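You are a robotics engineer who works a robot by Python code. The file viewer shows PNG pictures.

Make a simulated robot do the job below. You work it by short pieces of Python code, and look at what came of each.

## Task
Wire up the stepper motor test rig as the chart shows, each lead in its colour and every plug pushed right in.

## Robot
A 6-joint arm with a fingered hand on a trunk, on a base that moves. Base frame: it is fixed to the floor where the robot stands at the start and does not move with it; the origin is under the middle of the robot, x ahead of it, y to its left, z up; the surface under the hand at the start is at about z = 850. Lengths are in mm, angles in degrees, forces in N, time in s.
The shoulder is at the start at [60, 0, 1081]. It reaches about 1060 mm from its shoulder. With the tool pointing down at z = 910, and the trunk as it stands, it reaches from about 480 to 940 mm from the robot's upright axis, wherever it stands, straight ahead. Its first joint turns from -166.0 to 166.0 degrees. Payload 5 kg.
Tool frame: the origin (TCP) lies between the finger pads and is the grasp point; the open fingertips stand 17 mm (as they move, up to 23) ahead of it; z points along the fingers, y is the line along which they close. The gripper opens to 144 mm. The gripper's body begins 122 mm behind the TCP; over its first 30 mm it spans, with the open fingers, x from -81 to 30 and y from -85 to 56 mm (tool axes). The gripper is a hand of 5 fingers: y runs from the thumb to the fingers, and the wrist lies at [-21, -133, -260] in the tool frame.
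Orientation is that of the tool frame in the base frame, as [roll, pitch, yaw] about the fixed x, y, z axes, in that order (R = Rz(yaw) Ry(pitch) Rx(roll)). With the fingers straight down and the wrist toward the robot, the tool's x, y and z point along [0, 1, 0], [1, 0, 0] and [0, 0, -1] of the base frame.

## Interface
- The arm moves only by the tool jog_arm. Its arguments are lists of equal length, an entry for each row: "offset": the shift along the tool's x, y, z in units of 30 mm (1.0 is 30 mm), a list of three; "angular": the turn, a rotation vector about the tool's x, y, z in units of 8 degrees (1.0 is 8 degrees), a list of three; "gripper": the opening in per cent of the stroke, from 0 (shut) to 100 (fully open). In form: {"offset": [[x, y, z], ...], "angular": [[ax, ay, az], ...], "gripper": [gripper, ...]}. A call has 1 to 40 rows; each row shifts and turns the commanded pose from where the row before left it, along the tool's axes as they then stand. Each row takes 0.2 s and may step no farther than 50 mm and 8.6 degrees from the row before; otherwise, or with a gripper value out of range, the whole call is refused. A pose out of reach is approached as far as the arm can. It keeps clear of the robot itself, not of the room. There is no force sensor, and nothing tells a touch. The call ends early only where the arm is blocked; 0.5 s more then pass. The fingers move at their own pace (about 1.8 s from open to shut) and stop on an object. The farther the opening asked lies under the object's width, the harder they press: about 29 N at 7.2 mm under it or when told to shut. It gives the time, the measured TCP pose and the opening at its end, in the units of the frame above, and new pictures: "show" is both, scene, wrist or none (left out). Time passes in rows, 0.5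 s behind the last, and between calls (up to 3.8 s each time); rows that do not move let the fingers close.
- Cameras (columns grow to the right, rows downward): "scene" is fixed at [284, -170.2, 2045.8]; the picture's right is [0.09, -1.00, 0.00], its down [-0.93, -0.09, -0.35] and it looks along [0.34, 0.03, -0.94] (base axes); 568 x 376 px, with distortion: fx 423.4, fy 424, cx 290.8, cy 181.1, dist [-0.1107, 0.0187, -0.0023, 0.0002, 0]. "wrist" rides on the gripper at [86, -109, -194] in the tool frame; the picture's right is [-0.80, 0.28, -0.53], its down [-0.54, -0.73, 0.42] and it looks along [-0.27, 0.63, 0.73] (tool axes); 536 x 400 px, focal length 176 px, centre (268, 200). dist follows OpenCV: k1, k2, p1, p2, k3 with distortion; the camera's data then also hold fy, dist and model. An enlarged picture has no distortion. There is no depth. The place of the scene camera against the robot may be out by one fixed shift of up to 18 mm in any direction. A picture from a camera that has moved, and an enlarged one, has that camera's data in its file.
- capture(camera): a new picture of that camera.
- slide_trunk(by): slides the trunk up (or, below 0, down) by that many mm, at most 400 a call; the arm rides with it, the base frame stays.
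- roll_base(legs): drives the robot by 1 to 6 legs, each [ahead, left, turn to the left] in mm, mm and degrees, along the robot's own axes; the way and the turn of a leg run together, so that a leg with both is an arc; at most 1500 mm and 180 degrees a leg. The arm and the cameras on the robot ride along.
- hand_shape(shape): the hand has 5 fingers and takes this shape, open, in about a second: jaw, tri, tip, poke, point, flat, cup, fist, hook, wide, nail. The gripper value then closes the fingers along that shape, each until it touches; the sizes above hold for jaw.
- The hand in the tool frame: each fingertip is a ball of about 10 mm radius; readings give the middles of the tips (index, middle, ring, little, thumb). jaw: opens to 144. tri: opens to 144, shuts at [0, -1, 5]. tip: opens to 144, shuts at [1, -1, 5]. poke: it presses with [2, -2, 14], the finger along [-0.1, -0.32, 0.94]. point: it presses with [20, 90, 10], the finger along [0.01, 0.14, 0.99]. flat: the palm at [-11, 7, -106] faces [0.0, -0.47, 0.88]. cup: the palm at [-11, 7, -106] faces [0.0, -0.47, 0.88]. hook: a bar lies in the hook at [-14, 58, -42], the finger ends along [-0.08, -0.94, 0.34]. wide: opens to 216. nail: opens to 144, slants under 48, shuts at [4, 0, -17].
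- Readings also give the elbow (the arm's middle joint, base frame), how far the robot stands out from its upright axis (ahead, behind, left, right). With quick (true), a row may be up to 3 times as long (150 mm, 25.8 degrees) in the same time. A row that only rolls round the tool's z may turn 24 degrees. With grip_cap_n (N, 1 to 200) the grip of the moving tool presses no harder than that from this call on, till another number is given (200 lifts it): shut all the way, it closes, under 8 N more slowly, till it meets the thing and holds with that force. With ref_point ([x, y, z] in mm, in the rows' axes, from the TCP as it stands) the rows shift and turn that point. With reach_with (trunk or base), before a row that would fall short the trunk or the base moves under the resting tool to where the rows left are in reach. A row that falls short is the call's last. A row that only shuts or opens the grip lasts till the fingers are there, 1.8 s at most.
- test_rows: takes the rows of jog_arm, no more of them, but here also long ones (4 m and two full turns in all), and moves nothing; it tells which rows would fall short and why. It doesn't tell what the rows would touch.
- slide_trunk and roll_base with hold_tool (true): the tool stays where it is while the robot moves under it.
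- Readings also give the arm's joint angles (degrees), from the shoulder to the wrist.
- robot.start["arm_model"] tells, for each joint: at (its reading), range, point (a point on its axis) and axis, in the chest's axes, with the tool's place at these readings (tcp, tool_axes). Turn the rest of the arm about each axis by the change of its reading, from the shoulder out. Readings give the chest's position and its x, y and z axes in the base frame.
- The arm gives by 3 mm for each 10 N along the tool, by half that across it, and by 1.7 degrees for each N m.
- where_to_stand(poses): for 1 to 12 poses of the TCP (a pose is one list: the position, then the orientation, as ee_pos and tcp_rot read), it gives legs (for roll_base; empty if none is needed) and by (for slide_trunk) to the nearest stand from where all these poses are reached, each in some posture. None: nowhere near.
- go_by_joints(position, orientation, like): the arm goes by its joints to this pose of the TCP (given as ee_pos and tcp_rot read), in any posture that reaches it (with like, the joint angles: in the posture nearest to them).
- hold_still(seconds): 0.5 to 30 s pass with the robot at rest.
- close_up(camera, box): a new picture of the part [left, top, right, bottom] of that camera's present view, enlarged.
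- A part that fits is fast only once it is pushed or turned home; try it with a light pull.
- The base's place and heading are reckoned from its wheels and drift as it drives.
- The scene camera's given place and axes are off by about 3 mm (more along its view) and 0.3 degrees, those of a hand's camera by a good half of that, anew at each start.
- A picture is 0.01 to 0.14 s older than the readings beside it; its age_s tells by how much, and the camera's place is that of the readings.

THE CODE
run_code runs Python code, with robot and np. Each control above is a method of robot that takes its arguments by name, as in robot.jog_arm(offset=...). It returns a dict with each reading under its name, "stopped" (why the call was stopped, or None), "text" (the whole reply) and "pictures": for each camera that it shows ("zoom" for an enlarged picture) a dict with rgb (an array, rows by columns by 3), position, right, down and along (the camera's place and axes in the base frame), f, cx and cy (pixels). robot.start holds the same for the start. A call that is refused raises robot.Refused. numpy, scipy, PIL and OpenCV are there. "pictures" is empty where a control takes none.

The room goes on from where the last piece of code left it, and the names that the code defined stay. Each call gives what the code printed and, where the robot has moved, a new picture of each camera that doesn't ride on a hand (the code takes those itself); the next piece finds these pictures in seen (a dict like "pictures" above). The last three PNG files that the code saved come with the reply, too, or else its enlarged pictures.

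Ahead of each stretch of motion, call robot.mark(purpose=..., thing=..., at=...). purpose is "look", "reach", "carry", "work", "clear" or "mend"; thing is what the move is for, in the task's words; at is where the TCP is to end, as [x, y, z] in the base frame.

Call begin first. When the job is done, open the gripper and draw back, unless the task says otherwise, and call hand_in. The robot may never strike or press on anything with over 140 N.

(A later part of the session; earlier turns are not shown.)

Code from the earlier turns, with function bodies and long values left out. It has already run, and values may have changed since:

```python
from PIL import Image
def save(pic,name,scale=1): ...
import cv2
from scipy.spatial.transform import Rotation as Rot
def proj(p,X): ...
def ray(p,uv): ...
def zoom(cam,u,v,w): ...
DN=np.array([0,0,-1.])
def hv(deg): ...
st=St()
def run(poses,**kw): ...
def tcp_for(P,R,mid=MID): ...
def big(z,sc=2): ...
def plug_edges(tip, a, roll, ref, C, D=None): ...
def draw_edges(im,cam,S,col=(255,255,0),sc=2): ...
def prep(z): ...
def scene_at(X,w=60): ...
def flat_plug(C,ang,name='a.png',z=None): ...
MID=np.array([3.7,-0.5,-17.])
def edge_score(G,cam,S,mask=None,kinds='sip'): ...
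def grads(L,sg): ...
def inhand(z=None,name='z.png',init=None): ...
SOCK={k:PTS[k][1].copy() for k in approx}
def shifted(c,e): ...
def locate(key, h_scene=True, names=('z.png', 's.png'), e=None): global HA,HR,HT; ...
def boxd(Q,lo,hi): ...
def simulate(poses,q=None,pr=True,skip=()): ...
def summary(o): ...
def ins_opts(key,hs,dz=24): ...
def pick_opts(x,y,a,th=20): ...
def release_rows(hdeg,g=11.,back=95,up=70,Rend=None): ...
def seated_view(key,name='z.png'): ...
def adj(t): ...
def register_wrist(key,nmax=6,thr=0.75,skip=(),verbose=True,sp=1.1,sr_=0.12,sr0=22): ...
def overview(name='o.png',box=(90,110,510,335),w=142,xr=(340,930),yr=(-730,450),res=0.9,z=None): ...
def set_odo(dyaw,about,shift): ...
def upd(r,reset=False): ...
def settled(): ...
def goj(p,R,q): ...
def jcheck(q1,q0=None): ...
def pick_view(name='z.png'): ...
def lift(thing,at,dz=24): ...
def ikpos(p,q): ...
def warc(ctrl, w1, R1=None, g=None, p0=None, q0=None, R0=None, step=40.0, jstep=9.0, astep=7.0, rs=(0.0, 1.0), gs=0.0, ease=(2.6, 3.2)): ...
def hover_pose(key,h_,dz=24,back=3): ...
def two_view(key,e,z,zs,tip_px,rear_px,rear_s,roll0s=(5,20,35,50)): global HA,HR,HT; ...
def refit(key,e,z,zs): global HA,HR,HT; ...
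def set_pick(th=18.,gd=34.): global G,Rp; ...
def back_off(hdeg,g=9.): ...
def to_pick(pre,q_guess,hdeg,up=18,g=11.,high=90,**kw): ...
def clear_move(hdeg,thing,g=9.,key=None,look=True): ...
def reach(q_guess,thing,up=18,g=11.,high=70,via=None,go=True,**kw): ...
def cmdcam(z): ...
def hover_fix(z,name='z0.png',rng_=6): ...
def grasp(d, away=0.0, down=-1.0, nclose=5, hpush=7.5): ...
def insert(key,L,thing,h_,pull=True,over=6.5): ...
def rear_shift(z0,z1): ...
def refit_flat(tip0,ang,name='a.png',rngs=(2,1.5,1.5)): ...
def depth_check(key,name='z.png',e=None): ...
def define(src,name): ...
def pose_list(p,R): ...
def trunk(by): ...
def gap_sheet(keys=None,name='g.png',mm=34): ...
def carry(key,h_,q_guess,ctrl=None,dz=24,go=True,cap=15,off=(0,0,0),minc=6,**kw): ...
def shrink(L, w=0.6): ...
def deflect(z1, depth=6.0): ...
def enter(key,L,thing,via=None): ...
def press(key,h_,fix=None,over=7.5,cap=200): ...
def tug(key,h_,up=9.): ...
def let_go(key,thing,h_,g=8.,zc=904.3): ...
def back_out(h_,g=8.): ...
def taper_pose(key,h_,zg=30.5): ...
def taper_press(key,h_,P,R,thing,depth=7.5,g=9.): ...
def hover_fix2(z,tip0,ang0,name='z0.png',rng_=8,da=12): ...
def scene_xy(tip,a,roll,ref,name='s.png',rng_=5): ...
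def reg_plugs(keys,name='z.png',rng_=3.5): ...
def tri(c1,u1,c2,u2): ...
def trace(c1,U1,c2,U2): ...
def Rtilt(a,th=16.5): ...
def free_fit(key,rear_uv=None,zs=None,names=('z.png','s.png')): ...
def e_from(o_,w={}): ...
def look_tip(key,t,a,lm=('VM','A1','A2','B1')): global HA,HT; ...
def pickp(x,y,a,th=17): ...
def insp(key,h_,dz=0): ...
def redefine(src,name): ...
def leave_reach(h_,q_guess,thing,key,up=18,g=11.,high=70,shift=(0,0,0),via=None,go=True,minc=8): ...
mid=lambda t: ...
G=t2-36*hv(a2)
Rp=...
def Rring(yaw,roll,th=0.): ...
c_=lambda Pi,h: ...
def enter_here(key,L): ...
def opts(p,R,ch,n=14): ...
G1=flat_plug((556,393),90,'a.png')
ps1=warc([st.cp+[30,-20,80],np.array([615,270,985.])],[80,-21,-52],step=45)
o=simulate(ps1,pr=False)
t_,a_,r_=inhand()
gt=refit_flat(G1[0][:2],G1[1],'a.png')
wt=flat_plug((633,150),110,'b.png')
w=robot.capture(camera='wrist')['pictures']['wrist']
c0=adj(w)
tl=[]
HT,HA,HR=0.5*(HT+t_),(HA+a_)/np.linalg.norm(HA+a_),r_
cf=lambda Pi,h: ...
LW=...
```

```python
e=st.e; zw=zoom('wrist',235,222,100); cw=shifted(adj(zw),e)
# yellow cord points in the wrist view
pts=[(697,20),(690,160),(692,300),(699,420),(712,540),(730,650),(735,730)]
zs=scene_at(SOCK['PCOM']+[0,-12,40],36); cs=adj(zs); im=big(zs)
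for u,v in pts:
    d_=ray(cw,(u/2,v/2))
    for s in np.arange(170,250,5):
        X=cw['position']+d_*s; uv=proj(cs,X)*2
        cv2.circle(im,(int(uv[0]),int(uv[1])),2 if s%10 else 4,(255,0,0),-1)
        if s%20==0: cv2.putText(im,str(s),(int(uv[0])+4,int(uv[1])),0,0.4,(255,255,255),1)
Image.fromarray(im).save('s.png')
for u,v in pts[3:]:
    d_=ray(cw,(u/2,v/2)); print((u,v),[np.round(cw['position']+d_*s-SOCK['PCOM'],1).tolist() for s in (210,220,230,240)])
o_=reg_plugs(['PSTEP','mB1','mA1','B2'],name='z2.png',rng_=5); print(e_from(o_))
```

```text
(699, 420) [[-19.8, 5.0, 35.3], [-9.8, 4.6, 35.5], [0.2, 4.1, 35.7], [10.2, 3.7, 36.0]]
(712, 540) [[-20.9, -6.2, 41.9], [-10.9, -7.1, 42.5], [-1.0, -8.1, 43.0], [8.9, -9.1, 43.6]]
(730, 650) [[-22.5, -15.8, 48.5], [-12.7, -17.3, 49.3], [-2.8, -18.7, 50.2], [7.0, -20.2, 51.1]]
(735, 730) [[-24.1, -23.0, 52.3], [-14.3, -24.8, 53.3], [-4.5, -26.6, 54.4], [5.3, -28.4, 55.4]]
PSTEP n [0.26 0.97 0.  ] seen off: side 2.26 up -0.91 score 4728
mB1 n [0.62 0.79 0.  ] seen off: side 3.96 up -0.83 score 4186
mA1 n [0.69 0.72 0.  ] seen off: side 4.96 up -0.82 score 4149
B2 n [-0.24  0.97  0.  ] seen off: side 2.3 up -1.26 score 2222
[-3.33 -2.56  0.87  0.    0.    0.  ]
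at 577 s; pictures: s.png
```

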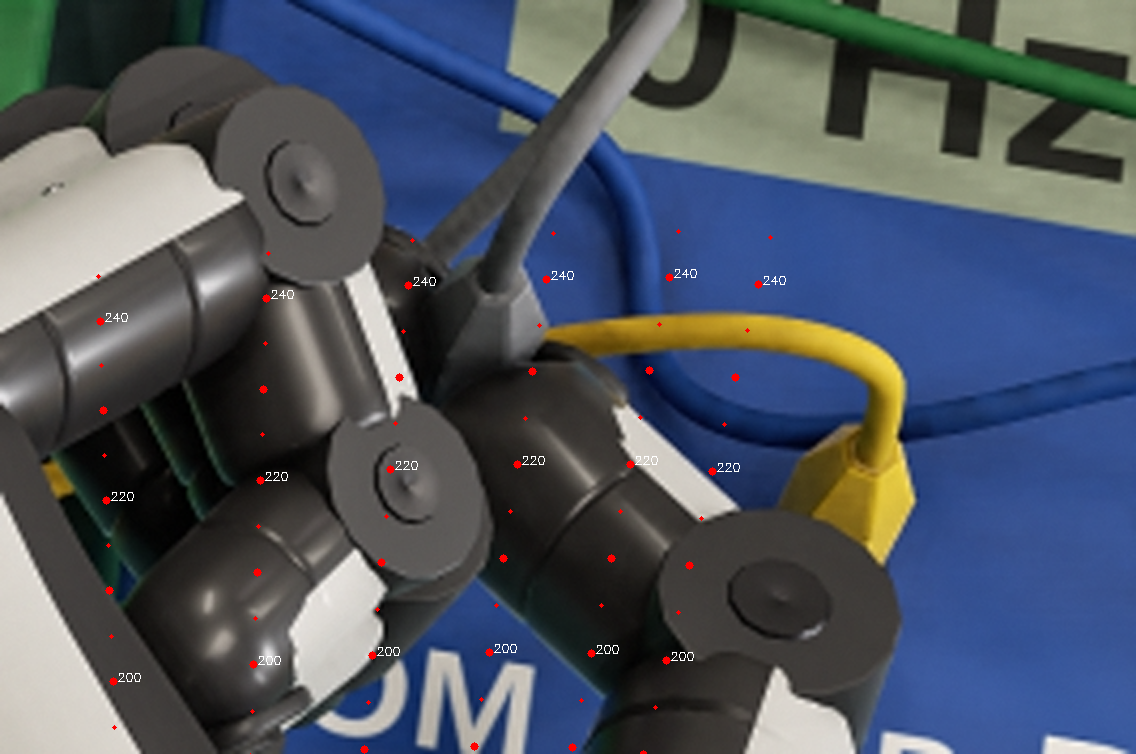

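```python
LS=shrink(LW); print(LS[0]-SOCK['PCOM'],LS[1])
tipm=SOCK['PCOM']+[-5.45,0.0,23.8]
ok=enter('PCOM',(tipm,LS[1]),'grey plug into pulser COM',via=[(-14,0,21),(-13,0,3)]); print(ok)
save(zoom('wrist',250,230,70),'z1.png',2)
```

```text
depth off nominal 1.0; depth off nominal 0.74; 
[-6.21  0.35 23.75] [-0.   -0.01 -1.  ]
t 580.2 stop None pos [ 766.37 -311.25  932.2 ] err [-2.41 -0.17 -1.07] rot err [-0.15 -0.09 -0.01] w 2.0 tips [3.8, 9.0, -14.1] [3.2, -13.9, -17.5] q [ 17.2  39.6 103.4 -18.3 -51.5 -47.9] chest 1081.1
settled [ 767.09 -309.38  933.27] err [-1.69  1.7   0.  ] rot err [-0.14 -0.12  0.2 ]
hand lag 2.6 plug shift 0.5 -> pin in by 3.4 | give tip,rear,axial [0.12 0.78 0.57] fix [-0.01 -0.12  0.  ]
True
at 581 s; pictures: scene, z1.png
```

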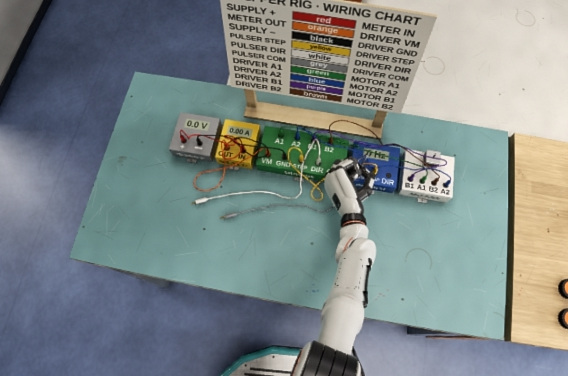

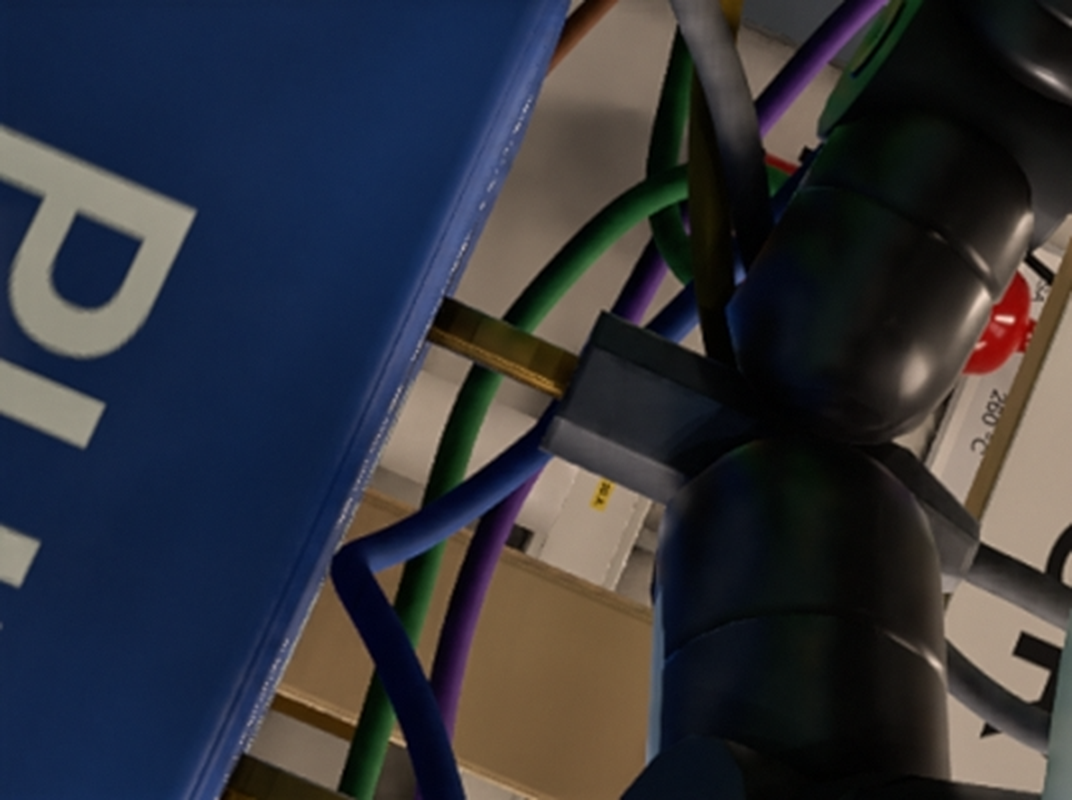

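```python
press('PCOM',-32,over=8.5); tug('PCOM',-32,up=11)
```

```text
t 582.9 stop None pos [ 768.27 -311.94  919.  ] err [-0.08 -1.01  3.73] rot err [-0.1  -0.36  0.07] w 0.7 tips [3.8, 9.0, -14.1] [2.1, -12.7, -18.2] q [ 17.1  41.6 102.5 -17.1 -52.8 -48.5] chest 1080.8
camera height corrected by 0.15
camera [ 533.09 -294.03  889.74] px/mm at plug 14.3
t 584.2 stop None pos [ 768.07 -311.14  924.1 ] err [-0.62  0.   -2.17] rot err [ 0.05 -0.34 -0.05] w 1.2 tips [3.8, 9.0, -14.1] [3.8, -14.5, -17.3] q [ 17.2  40.7 103.1 -17.3 -52.7 -48.3] chest 1081.4
camera height corrected by -0.05
camera [ 530.99 -292.83  894.04] px/mm at plug 14.2
at 584 s; pictures: scene, z2.png, z.png
```

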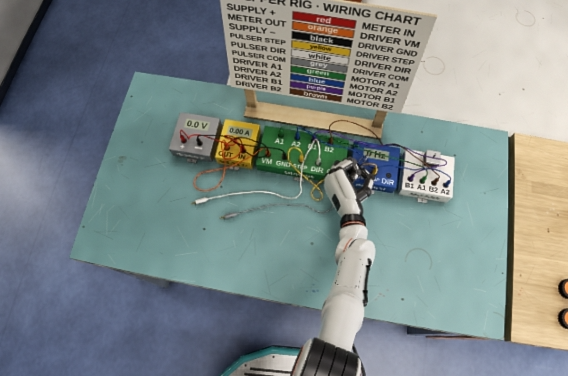

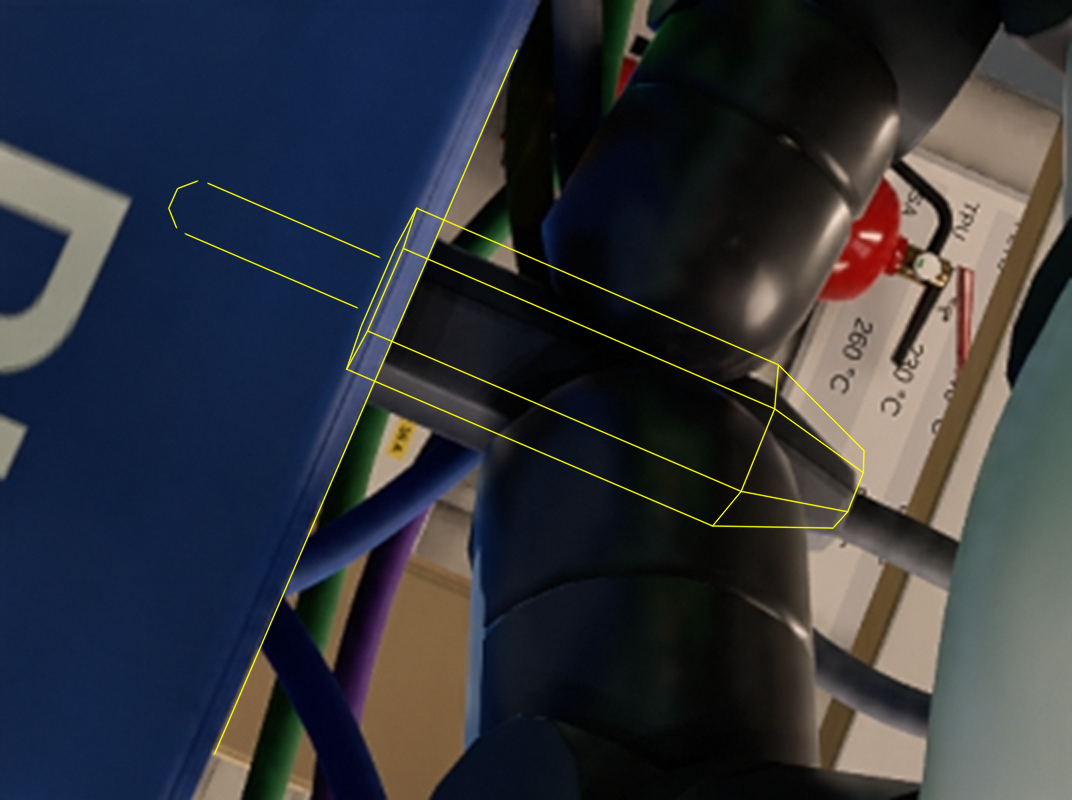

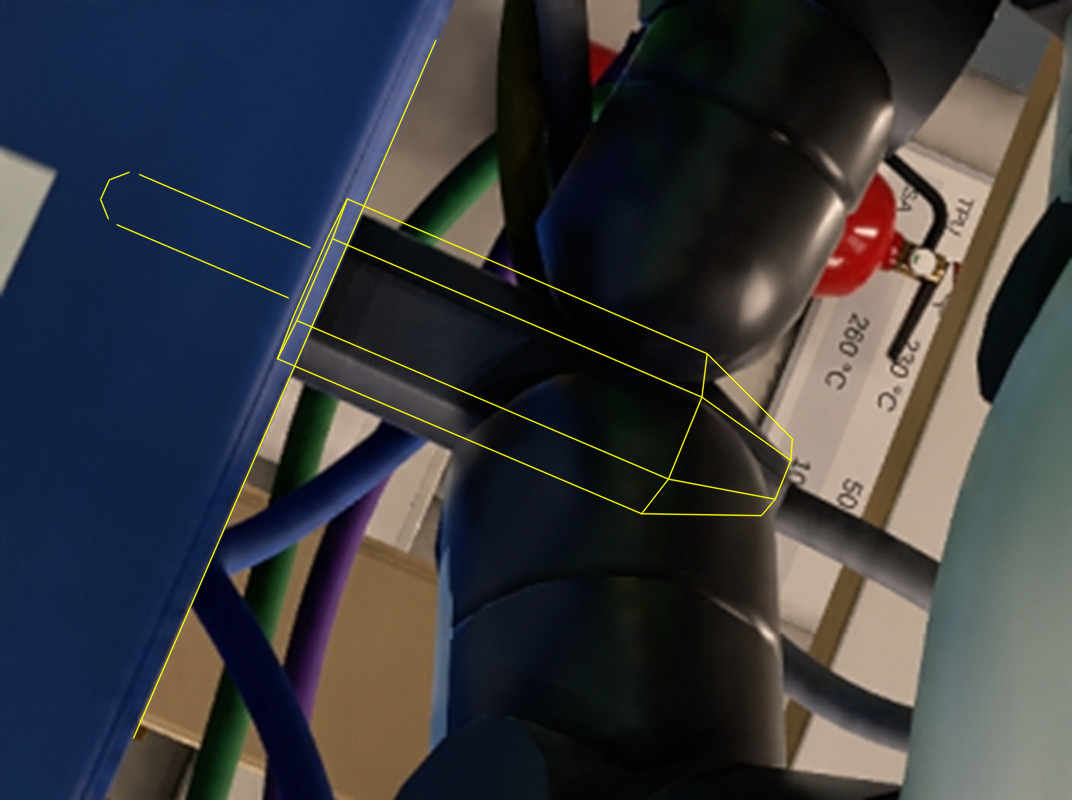

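```python
let_go('PCOM','grey plug in pulser COM',-32)
ftip,fang,froll=flat_plug((592,55),110,'a.png'); set_pick(th=17,gd=36.5); print(G,opts(tcp_for(G,Rp,MID),Rp,st.ch))
ts=overview('o.png',box=(90,90,510,335),xr=(400,960),yr=(-650,480),res=0.8)
```

```text
t 585.9 stop None pos [ 767.67 -312.04  935.3 ] err [-1.02 -0.9  -1.14] rot err [ 0.05 -0.34 -0.05] w 11.7 tips [3.5, 16.7, -15.0] [2.7, -17.0, -18.2] q [ 17.2  39.5 103.2 -18.4 -51.5 -47.7] chest 1081.5
camera z 904.0204957663103
tip [582.96  84.61 856.46] ang 110.5 roll 36.0
[595.72  50.41 862.16] [[-7, 32, 104, 63, 27, -76, 34], [-7, 32, 104, -104, -27, 118, 34]]
at 586 s; pictures: scene, g.png, a.png, o.png
```

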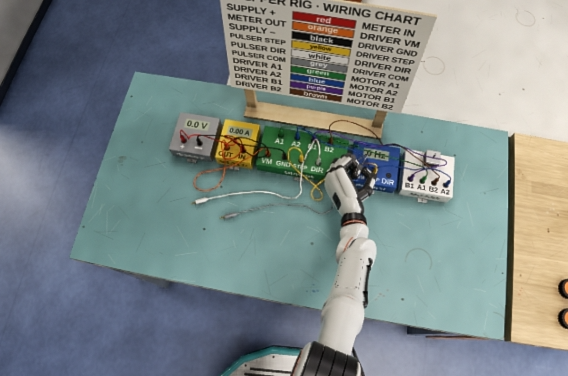

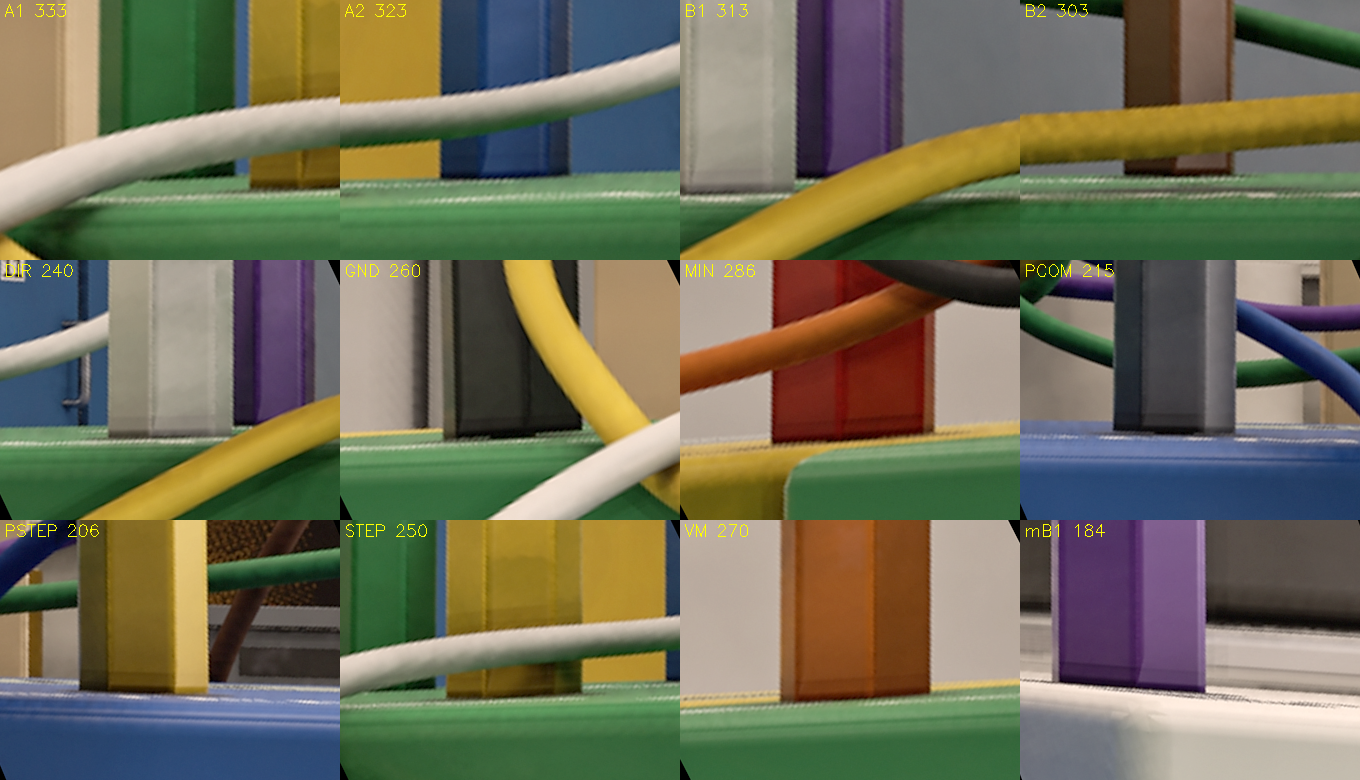

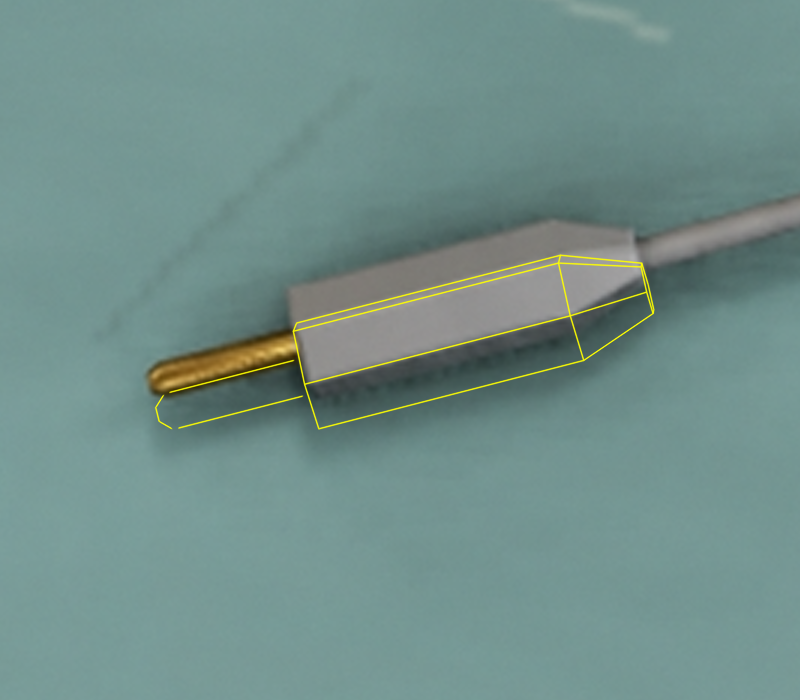

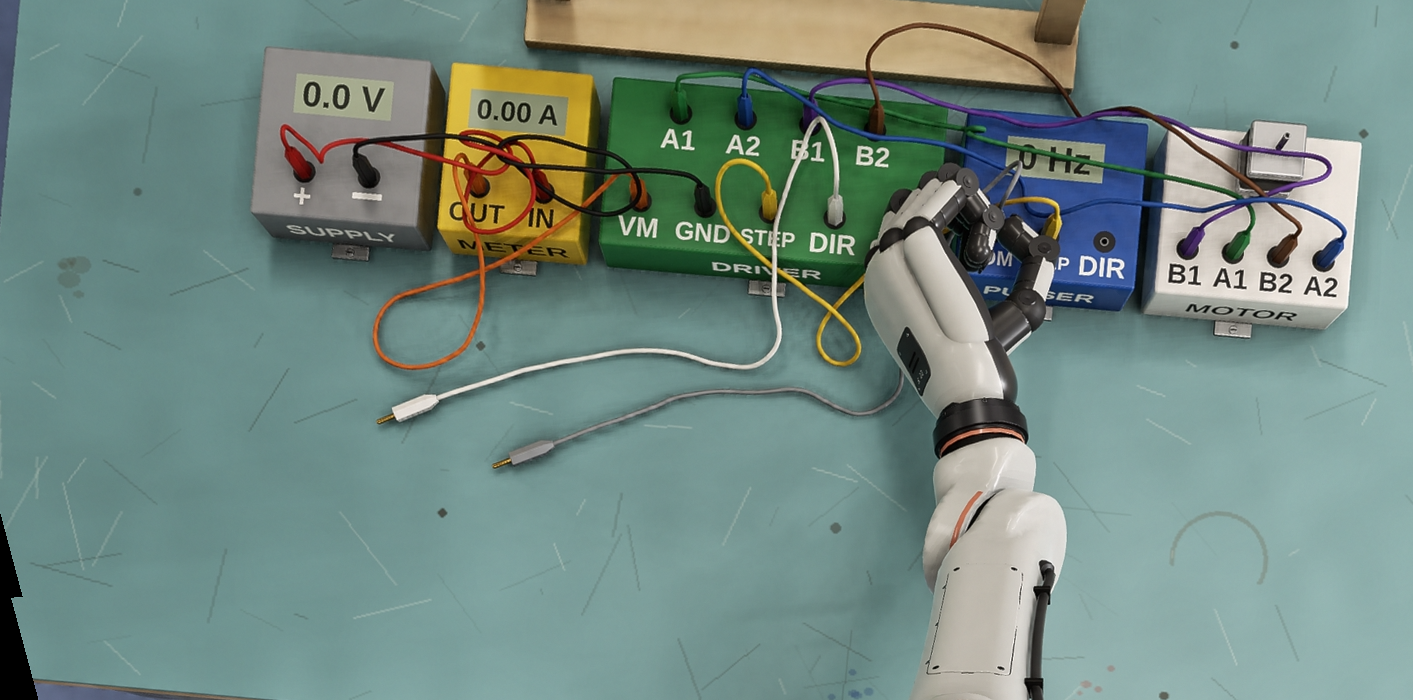

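```python
ftip,fang,froll=refit_flat((586.6,85.7),110.5,'a.png'); set_pick(th=17,gd=36.5)
if leave_reach(-32,[-7,32,104,-104,-27,118],'grey lead, second plug','PCOM',via=st.cp-hv(-32)*120+[0,0,120],up=22):
    z=pick_view(); t_,an_=hover_fix2(z,ftip,fang,rng_=9,da=8); print(t_-ftip,an_)
```

```text
tip [586.26  85.84 856.45] ang 110.4 roll 4.4
{'ok': True, 'n': 27, 'maxstep': np.float64(8.3), 'travel': 188, 'sv': 36, 'clr': [(15, 'PSTEP'), (36, 'boxes'), (68, 'DIR'), (92, 'DIR'), (107, 'DIR'), (121, 'STEP'), (128, 'STEP'), (127, 'bench'), (122, 'bench'), (116, 'bench'), (107, 'bench'), (91, 'bench'), (55, 'bench'), (22, 'bench')], 'q': array([  -7.,   31.,  104., -109.,  -28.,  124.])}
t 591.7 stop None pos [595.82  54.92 863.7 ] err [-3.13  1.78 -3.12] rot err [ 0.07 -0.18 -0.09] w 16.2 tips [3.7, 18.2, -16.2] [2.6, -19.6, -18.6] q [  -5.8   30.5  104.  -107.8  -27.7  123. ] chest 1080.8
[-3.29 -1.63  2.04] [588.93  83.32 856.45]
[ 2.68 -2.51  0.  ] 112.44669530204591
at 592 s; pictures: scene, a.png, z.png, z0.png
```

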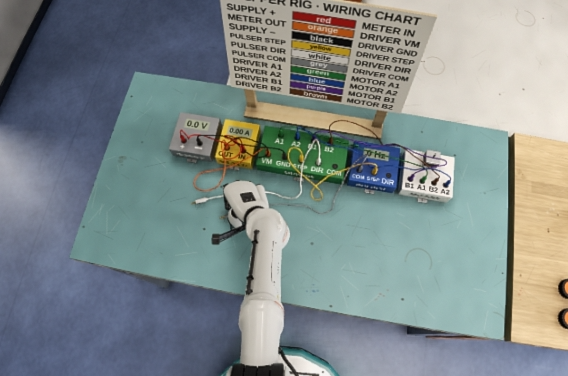

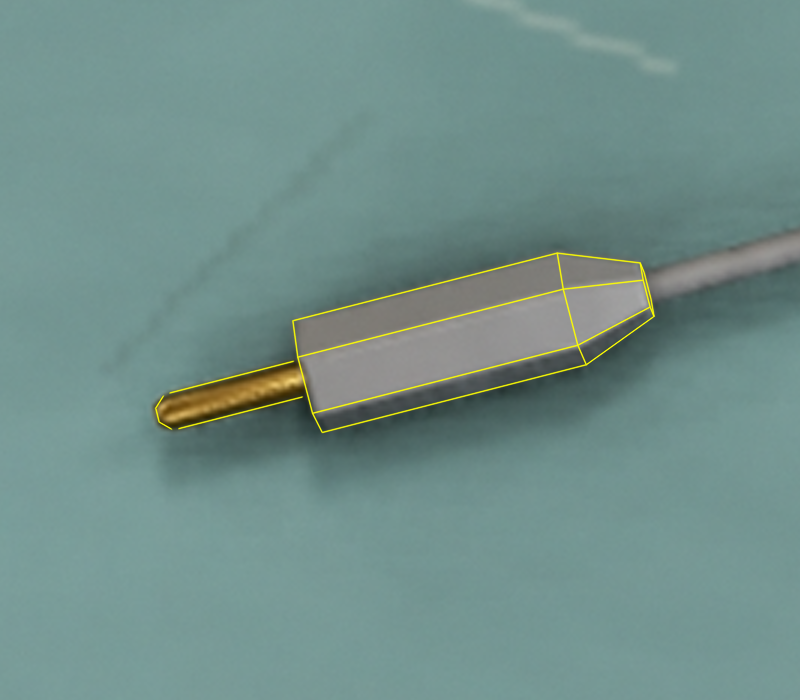

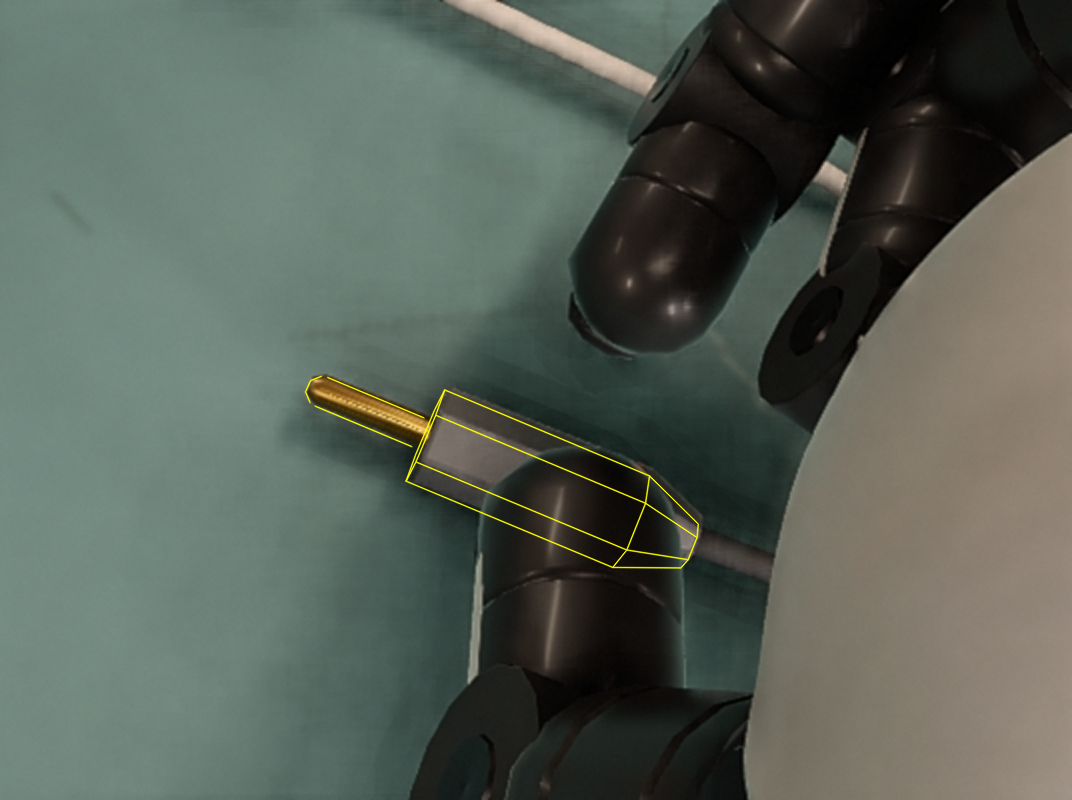

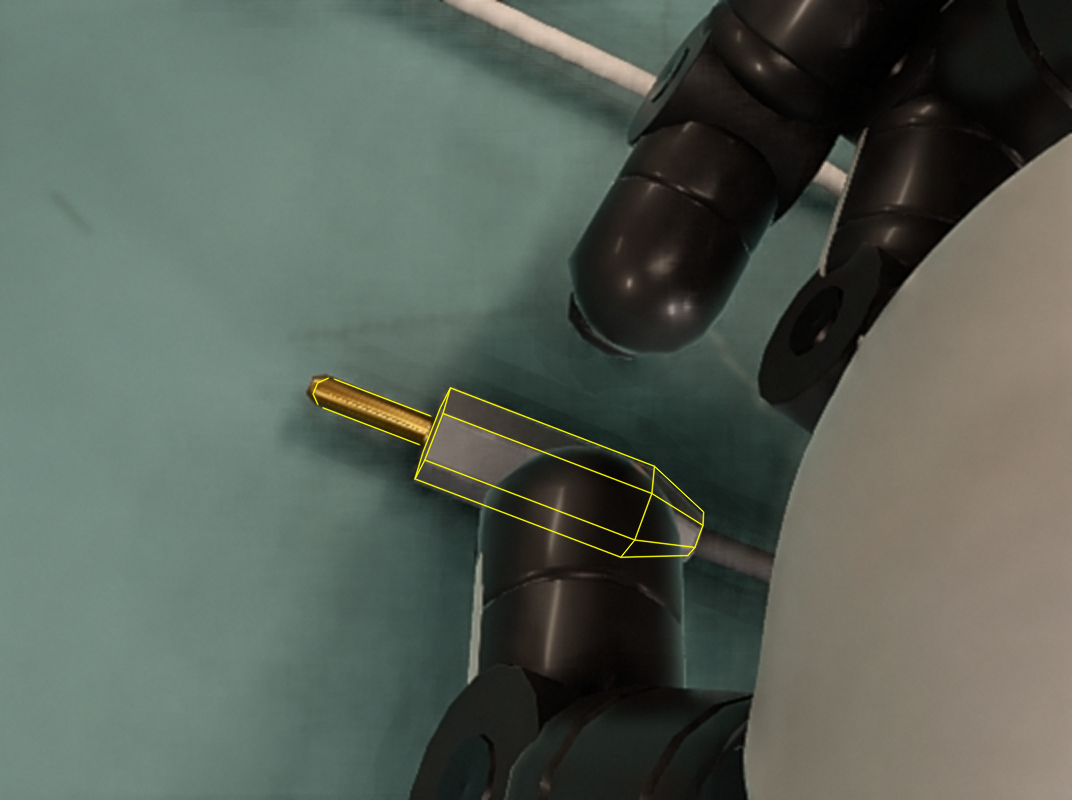

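```python
settled(); st.cp=st.p.copy()
grasp(np.array([0.4,0,0]),away=0,down=-1.6)
lift('grey lead to driver COM',insp('COM',10)[0]); HT,HA,HR=inhand()
ts=overview('o.png',box=(90,90,510,335),xr=(400,960),yr=(-650,480),res=0.8)
```

```text
settled [597.77  55.29 864.32] err [-1.18  2.15 -2.5 ] rot err [ 0.02 -0.19 -0.09]
t 594.5 stop None pos [598.23  53.33 844.1 ] err [-1.13  0.18  0.88] rot err [ 0.07 -0.18 -0.19] w 6.5 tips [5.0, 12.3, -16.7] [2.8, -13.6, -18.9] q [  -5.5   32.6  104.  -103.4  -26.9  117.6] chest 1080.8
t 595.6 stop None pos [599.13  51.83 867.4 ] err [-0.22 -1.31  0.18] rot err [-0.15 -0.16 -0.16] w 4.2 tips [5.0, 11.5, -15.7] [3.1, -14.0, -18.2] q [  -5.3   30.1  103.8 -108.7  -28.2  123.9] chest 1080.8
in hand: score 1800 tip [36.75  0.71  1.02] a [0.962, 0.018, 0.273] theta 15.8 roll 31.7 grip at 33.8
at 596 s; pictures: scene, z1.png, z.png, o.png
```

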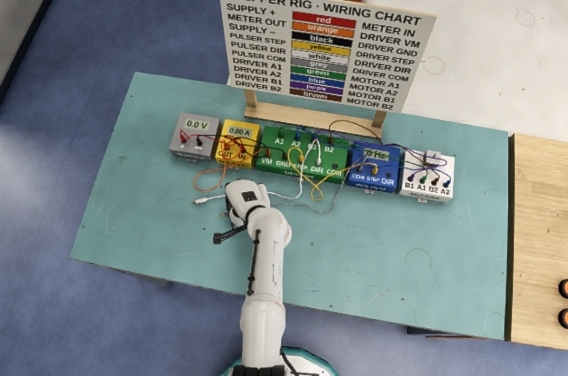

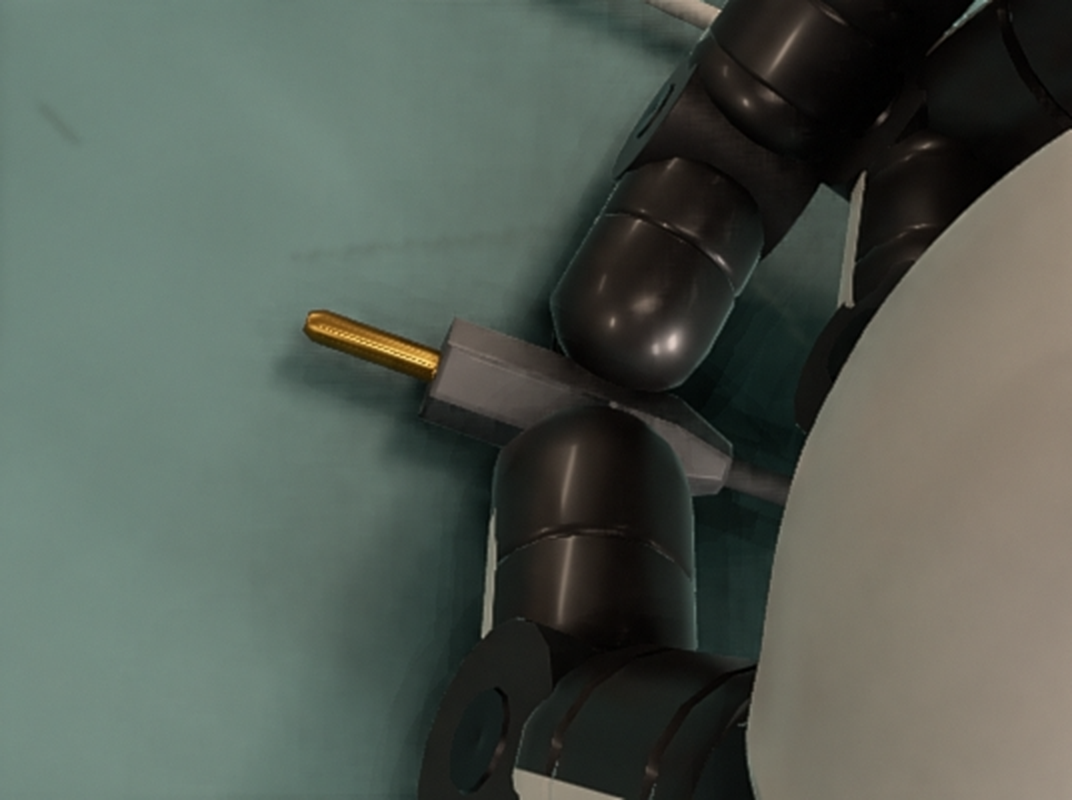

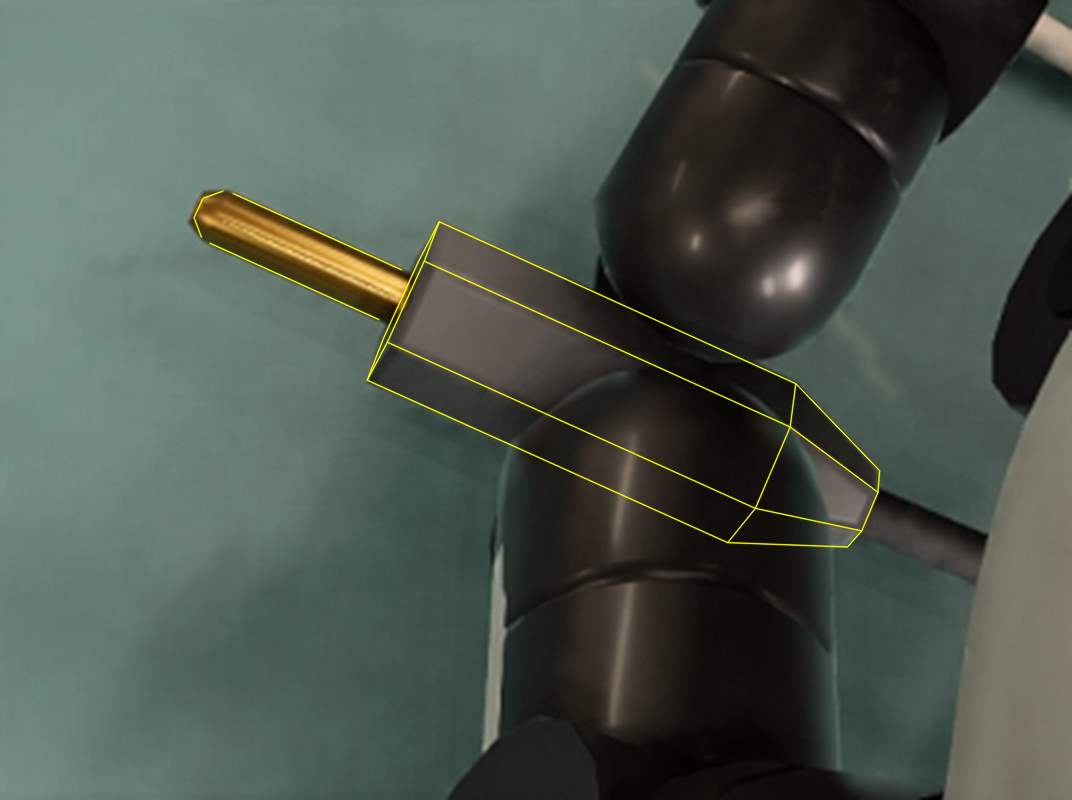

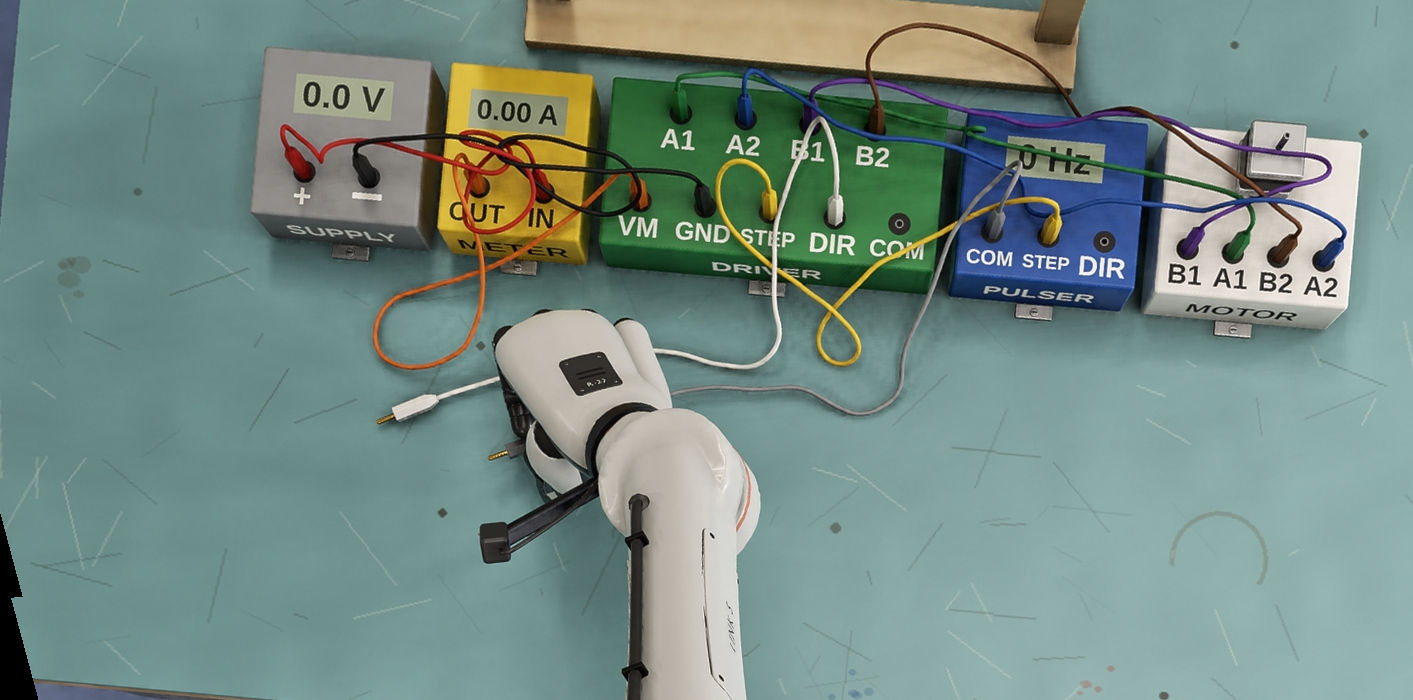

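```python
cf=lambda Pi,h:[st.cp+[-10,-20,130],np.array([575,-230,1080.]),Pi-h*70+[0,0,60]]
if carry('COM',9,[24,51,82,-64,-81,-9],ctrl=cf,step=45,rs=(0.02,0.88),jstep=10.,dz=24,off=(2,0,0)):
    LW,LB=locate('COM')
    ts=overview('o.png',box=(90,90,510,335),xr=(400,960),yr=(-650,480),res=0.8)
    save(zoom('wrist',235,222,100),'z1.png',2)
```

```text
seated: {'bench': (np.float64(22.0), 24), 'boxes': (np.float64(8.2), 6), 'PCOM': (np.float64(10.5), 1), 'DIR': (np.float64(13.7), 7)} [ 24.  52.  81. -64. -80. -10.]
{'ok': True, 'n': 21, 'maxstep': np.float64(7.9), 'travel': 143, 'sv': 37, 'clr': [(38, 'bench'), (84, 'bench'), (113, 'bench'), (133, 'bench'), (147, 'bench'), (158, 'bench'), (164, 'bench'), (147, 'boxes'), (111, 'PCOM'), (51, 'PCOM'), (25, 'PCOM')], 'q': array([ 24.,  48.,  82., -66., -79.,  -7.])}
t 600.3 stop None pos [ 770.14 -237.44  961.1 ] err [ 0.37 -2.23  0.36] rot err [-0.03 -0.38  0.14] w 1.9 tips [5.5, 11.0, -16.1] [4.4, -12.8, -17.8] q [ 25.4  48.   81.9 -65.6 -79.8  -6.8] chest 1080.2
register [('COM', 0.85)] e [ 0.3  -0.44 -0.16  0.01 -0.    0.02] sd [0.96 0.82 0.48] max res 0.0
in hand: score 2029 tip [37.6   0.35 -0.27] a [0.963, 0.027, 0.267] theta 15.5 roll 31.3 grip at 34.2
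wrist only: tip-socket [-3.05 -2.69 25.56] axis [-0.001, 0.01, -1.0]
scene: depth shift -3.0 score 0 median 0
both: tip-socket [-6.07 -5.02 25.01] axis [-0.02, -0.005, -1.0] tool [39.05 -1.45 -3.36]
true tool - commanded [-0.92 -1.61  2.08] [ 0.06 -0.35  0.31]
at 600 s; pictures: scene, s.png, o.png, z1.png
```

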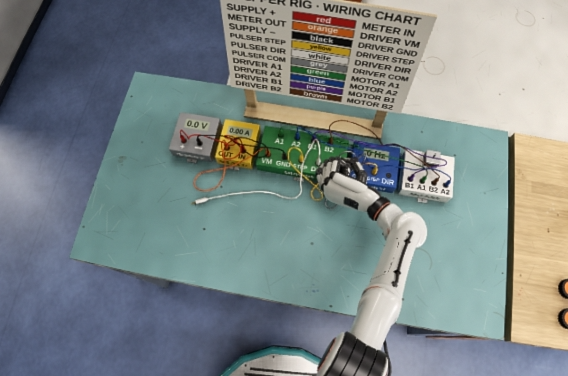

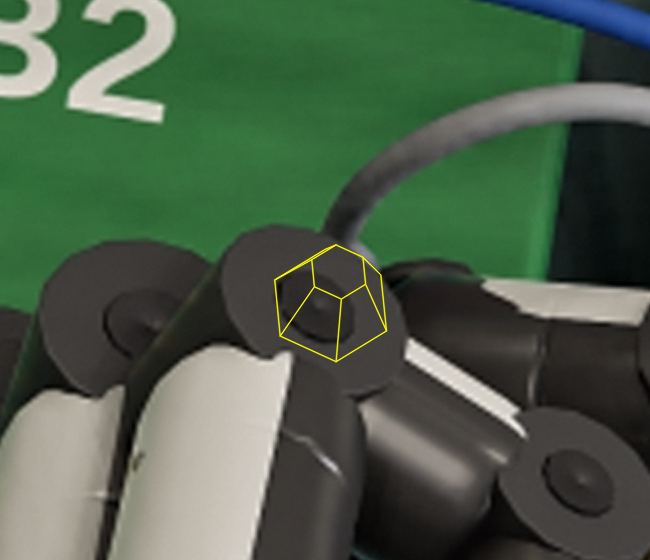

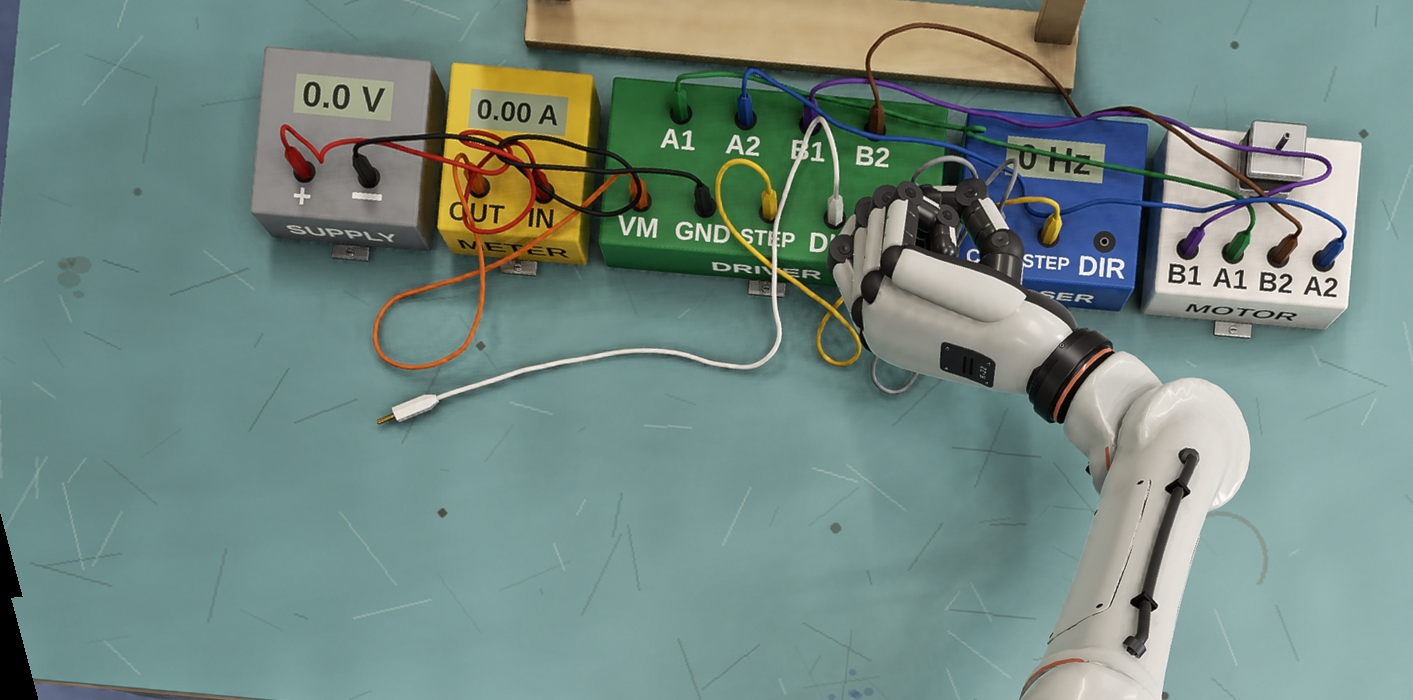

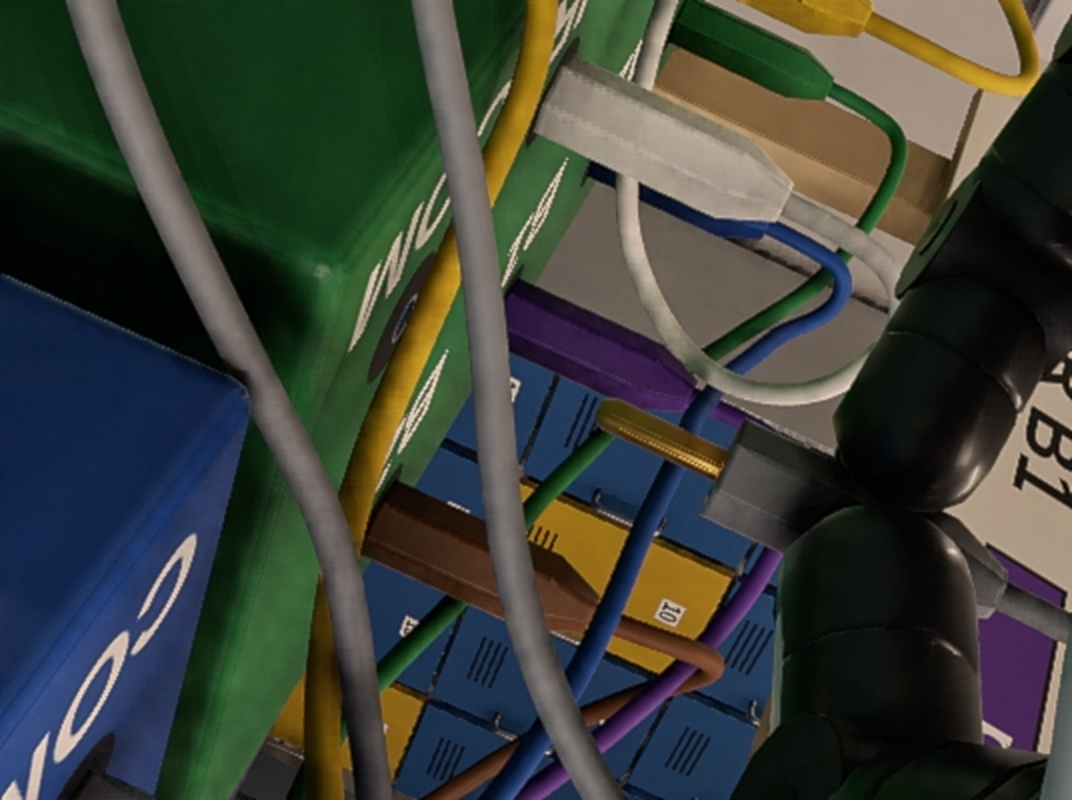

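```python
o_=reg_plugs(['DIR','B2','B1','STEP','PCOM'],name='z2.png',rng_=4.5); e=e_from(o_); print(e)
w=robot.capture(camera='wrist')['pictures']['wrist']; c0=adj(w); z=zoom('wrist',*proj(c0,SOCK['COM']),40); c=shifted(adj(z),e); im=big(z)
for r_ in (2,4.5,9):
    P_=proj(c,SOCK['COM']+np.array([[r_*np.cos(t),r_*np.sin(t),0] for t in np.linspace(0,6.3,40)]))*2
    cv2.polylines(im,[np.round(P_).astype(np.int32)],False,(255,0,0),1)
Image.fromarray(im).save('z.png'); print('px/mm at socket',2*c['f']/((SOCK['COM']-c['position'])@c['along']),c['position'])
```

```text
DIR n [-0.72  0.7   0.  ] seen off: side 0.39 up 0.29 score 2941
B2 n [-0.53  0.85  0.  ] seen off: side 1.24 up -0.03 score 2793
B1 n [-0.63  0.78  0.  ] seen off: side 1.41 up 0.15 score 3038
STEP n [-0.78  0.62  0.  ] seen off: side 0.82 up -0.26 score 3166
PCOM n [-0.36  0.93  0.  ] seen off: side 0.54 up 0.06 score 2865
[ 0.49 -0.76 -0.06  0.    0.    0.  ]
px/mm at socket 21.13338787828726 [ 581.87 -376.21  934.12]
at 600 s; pictures: z.png
```

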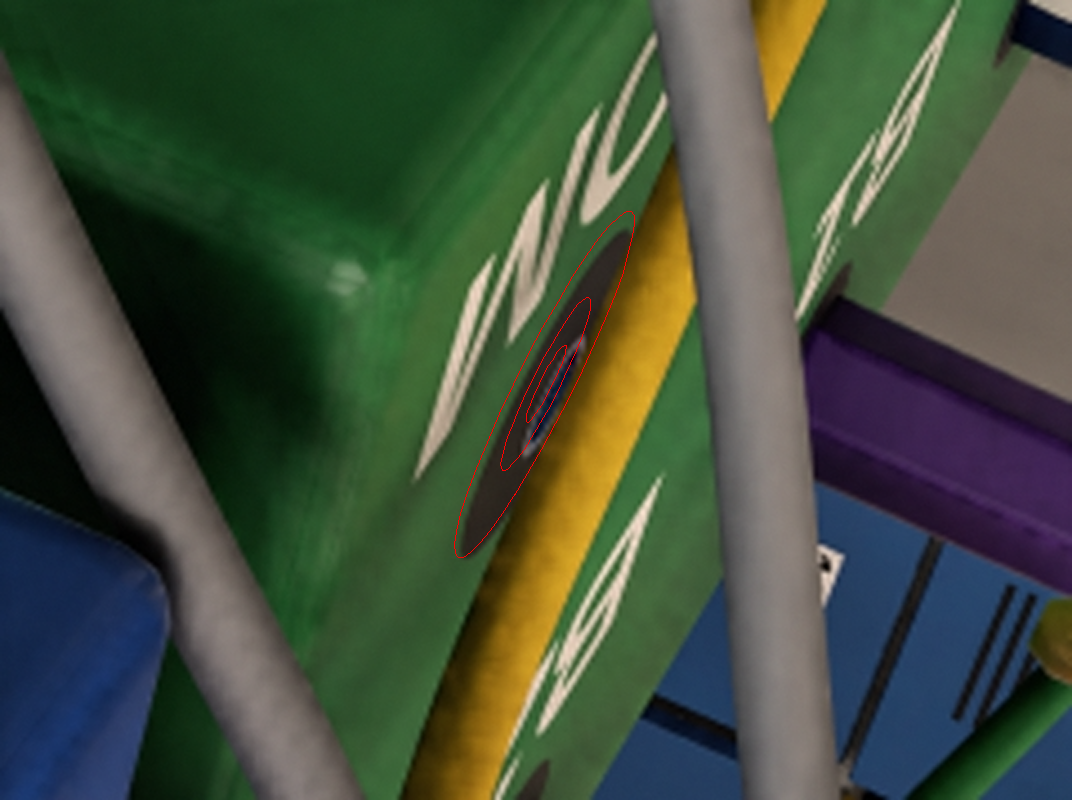

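```python
LW2,_=locate('COM',h_scene=False,e=np.array([0.2,-0.5,-0.1,0,0,0])); LS=shrink(LW2); print(LS[0]-SOCK['COM'],LS[1])
ok=enter('COM',LS,'grey plug into driver COM'); print(ok)
save(zoom('wrist',250,230,70),'z1.png',2)
```

```text
in hand: score 1979 tip [37.56  0.42 -0.17] a [0.963, 0.028, 0.268] theta 15.5 roll 31.3 grip at 34.2
wrist only: tip-socket [-3.1  -2.59 25.65] axis [-0.001, 0.01, -1.0]
true tool - commanded [-1.08 -1.6   2.17] [ 0.07 -0.36  0.34]
depth off nominal 0.74; depth off nominal 0.24; 
[-3.46 -2.86 25.67] [-0.01  0.01 -1.  ]
t 602.8 stop None pos [ 774.63 -232.92  930.5 ] err [ 1.41 -0.8   1.94] rot err [-0.08 -0.25  0.19] w 1.9 tips [5.5, 11.1, -14.8] [3.2, -12.0, -18.1] q [ 25.   51.2  81.  -64.7 -79.2  -9.9] chest 1080.2
settled [ 773.88 -233.21  929.89] err [ 0.67 -1.1   1.33] rot err [-0.05 -0.28  0.23]
hand lag -0.6 plug shift 1.25 -> pin in by 5.9 | give tip,rear,axial [ 0.44 -0.49  1.46] fix [ 0.27 -0.35  0.  ]
True
at 603 s; pictures: scene, z.png, s.png, z1.png
```

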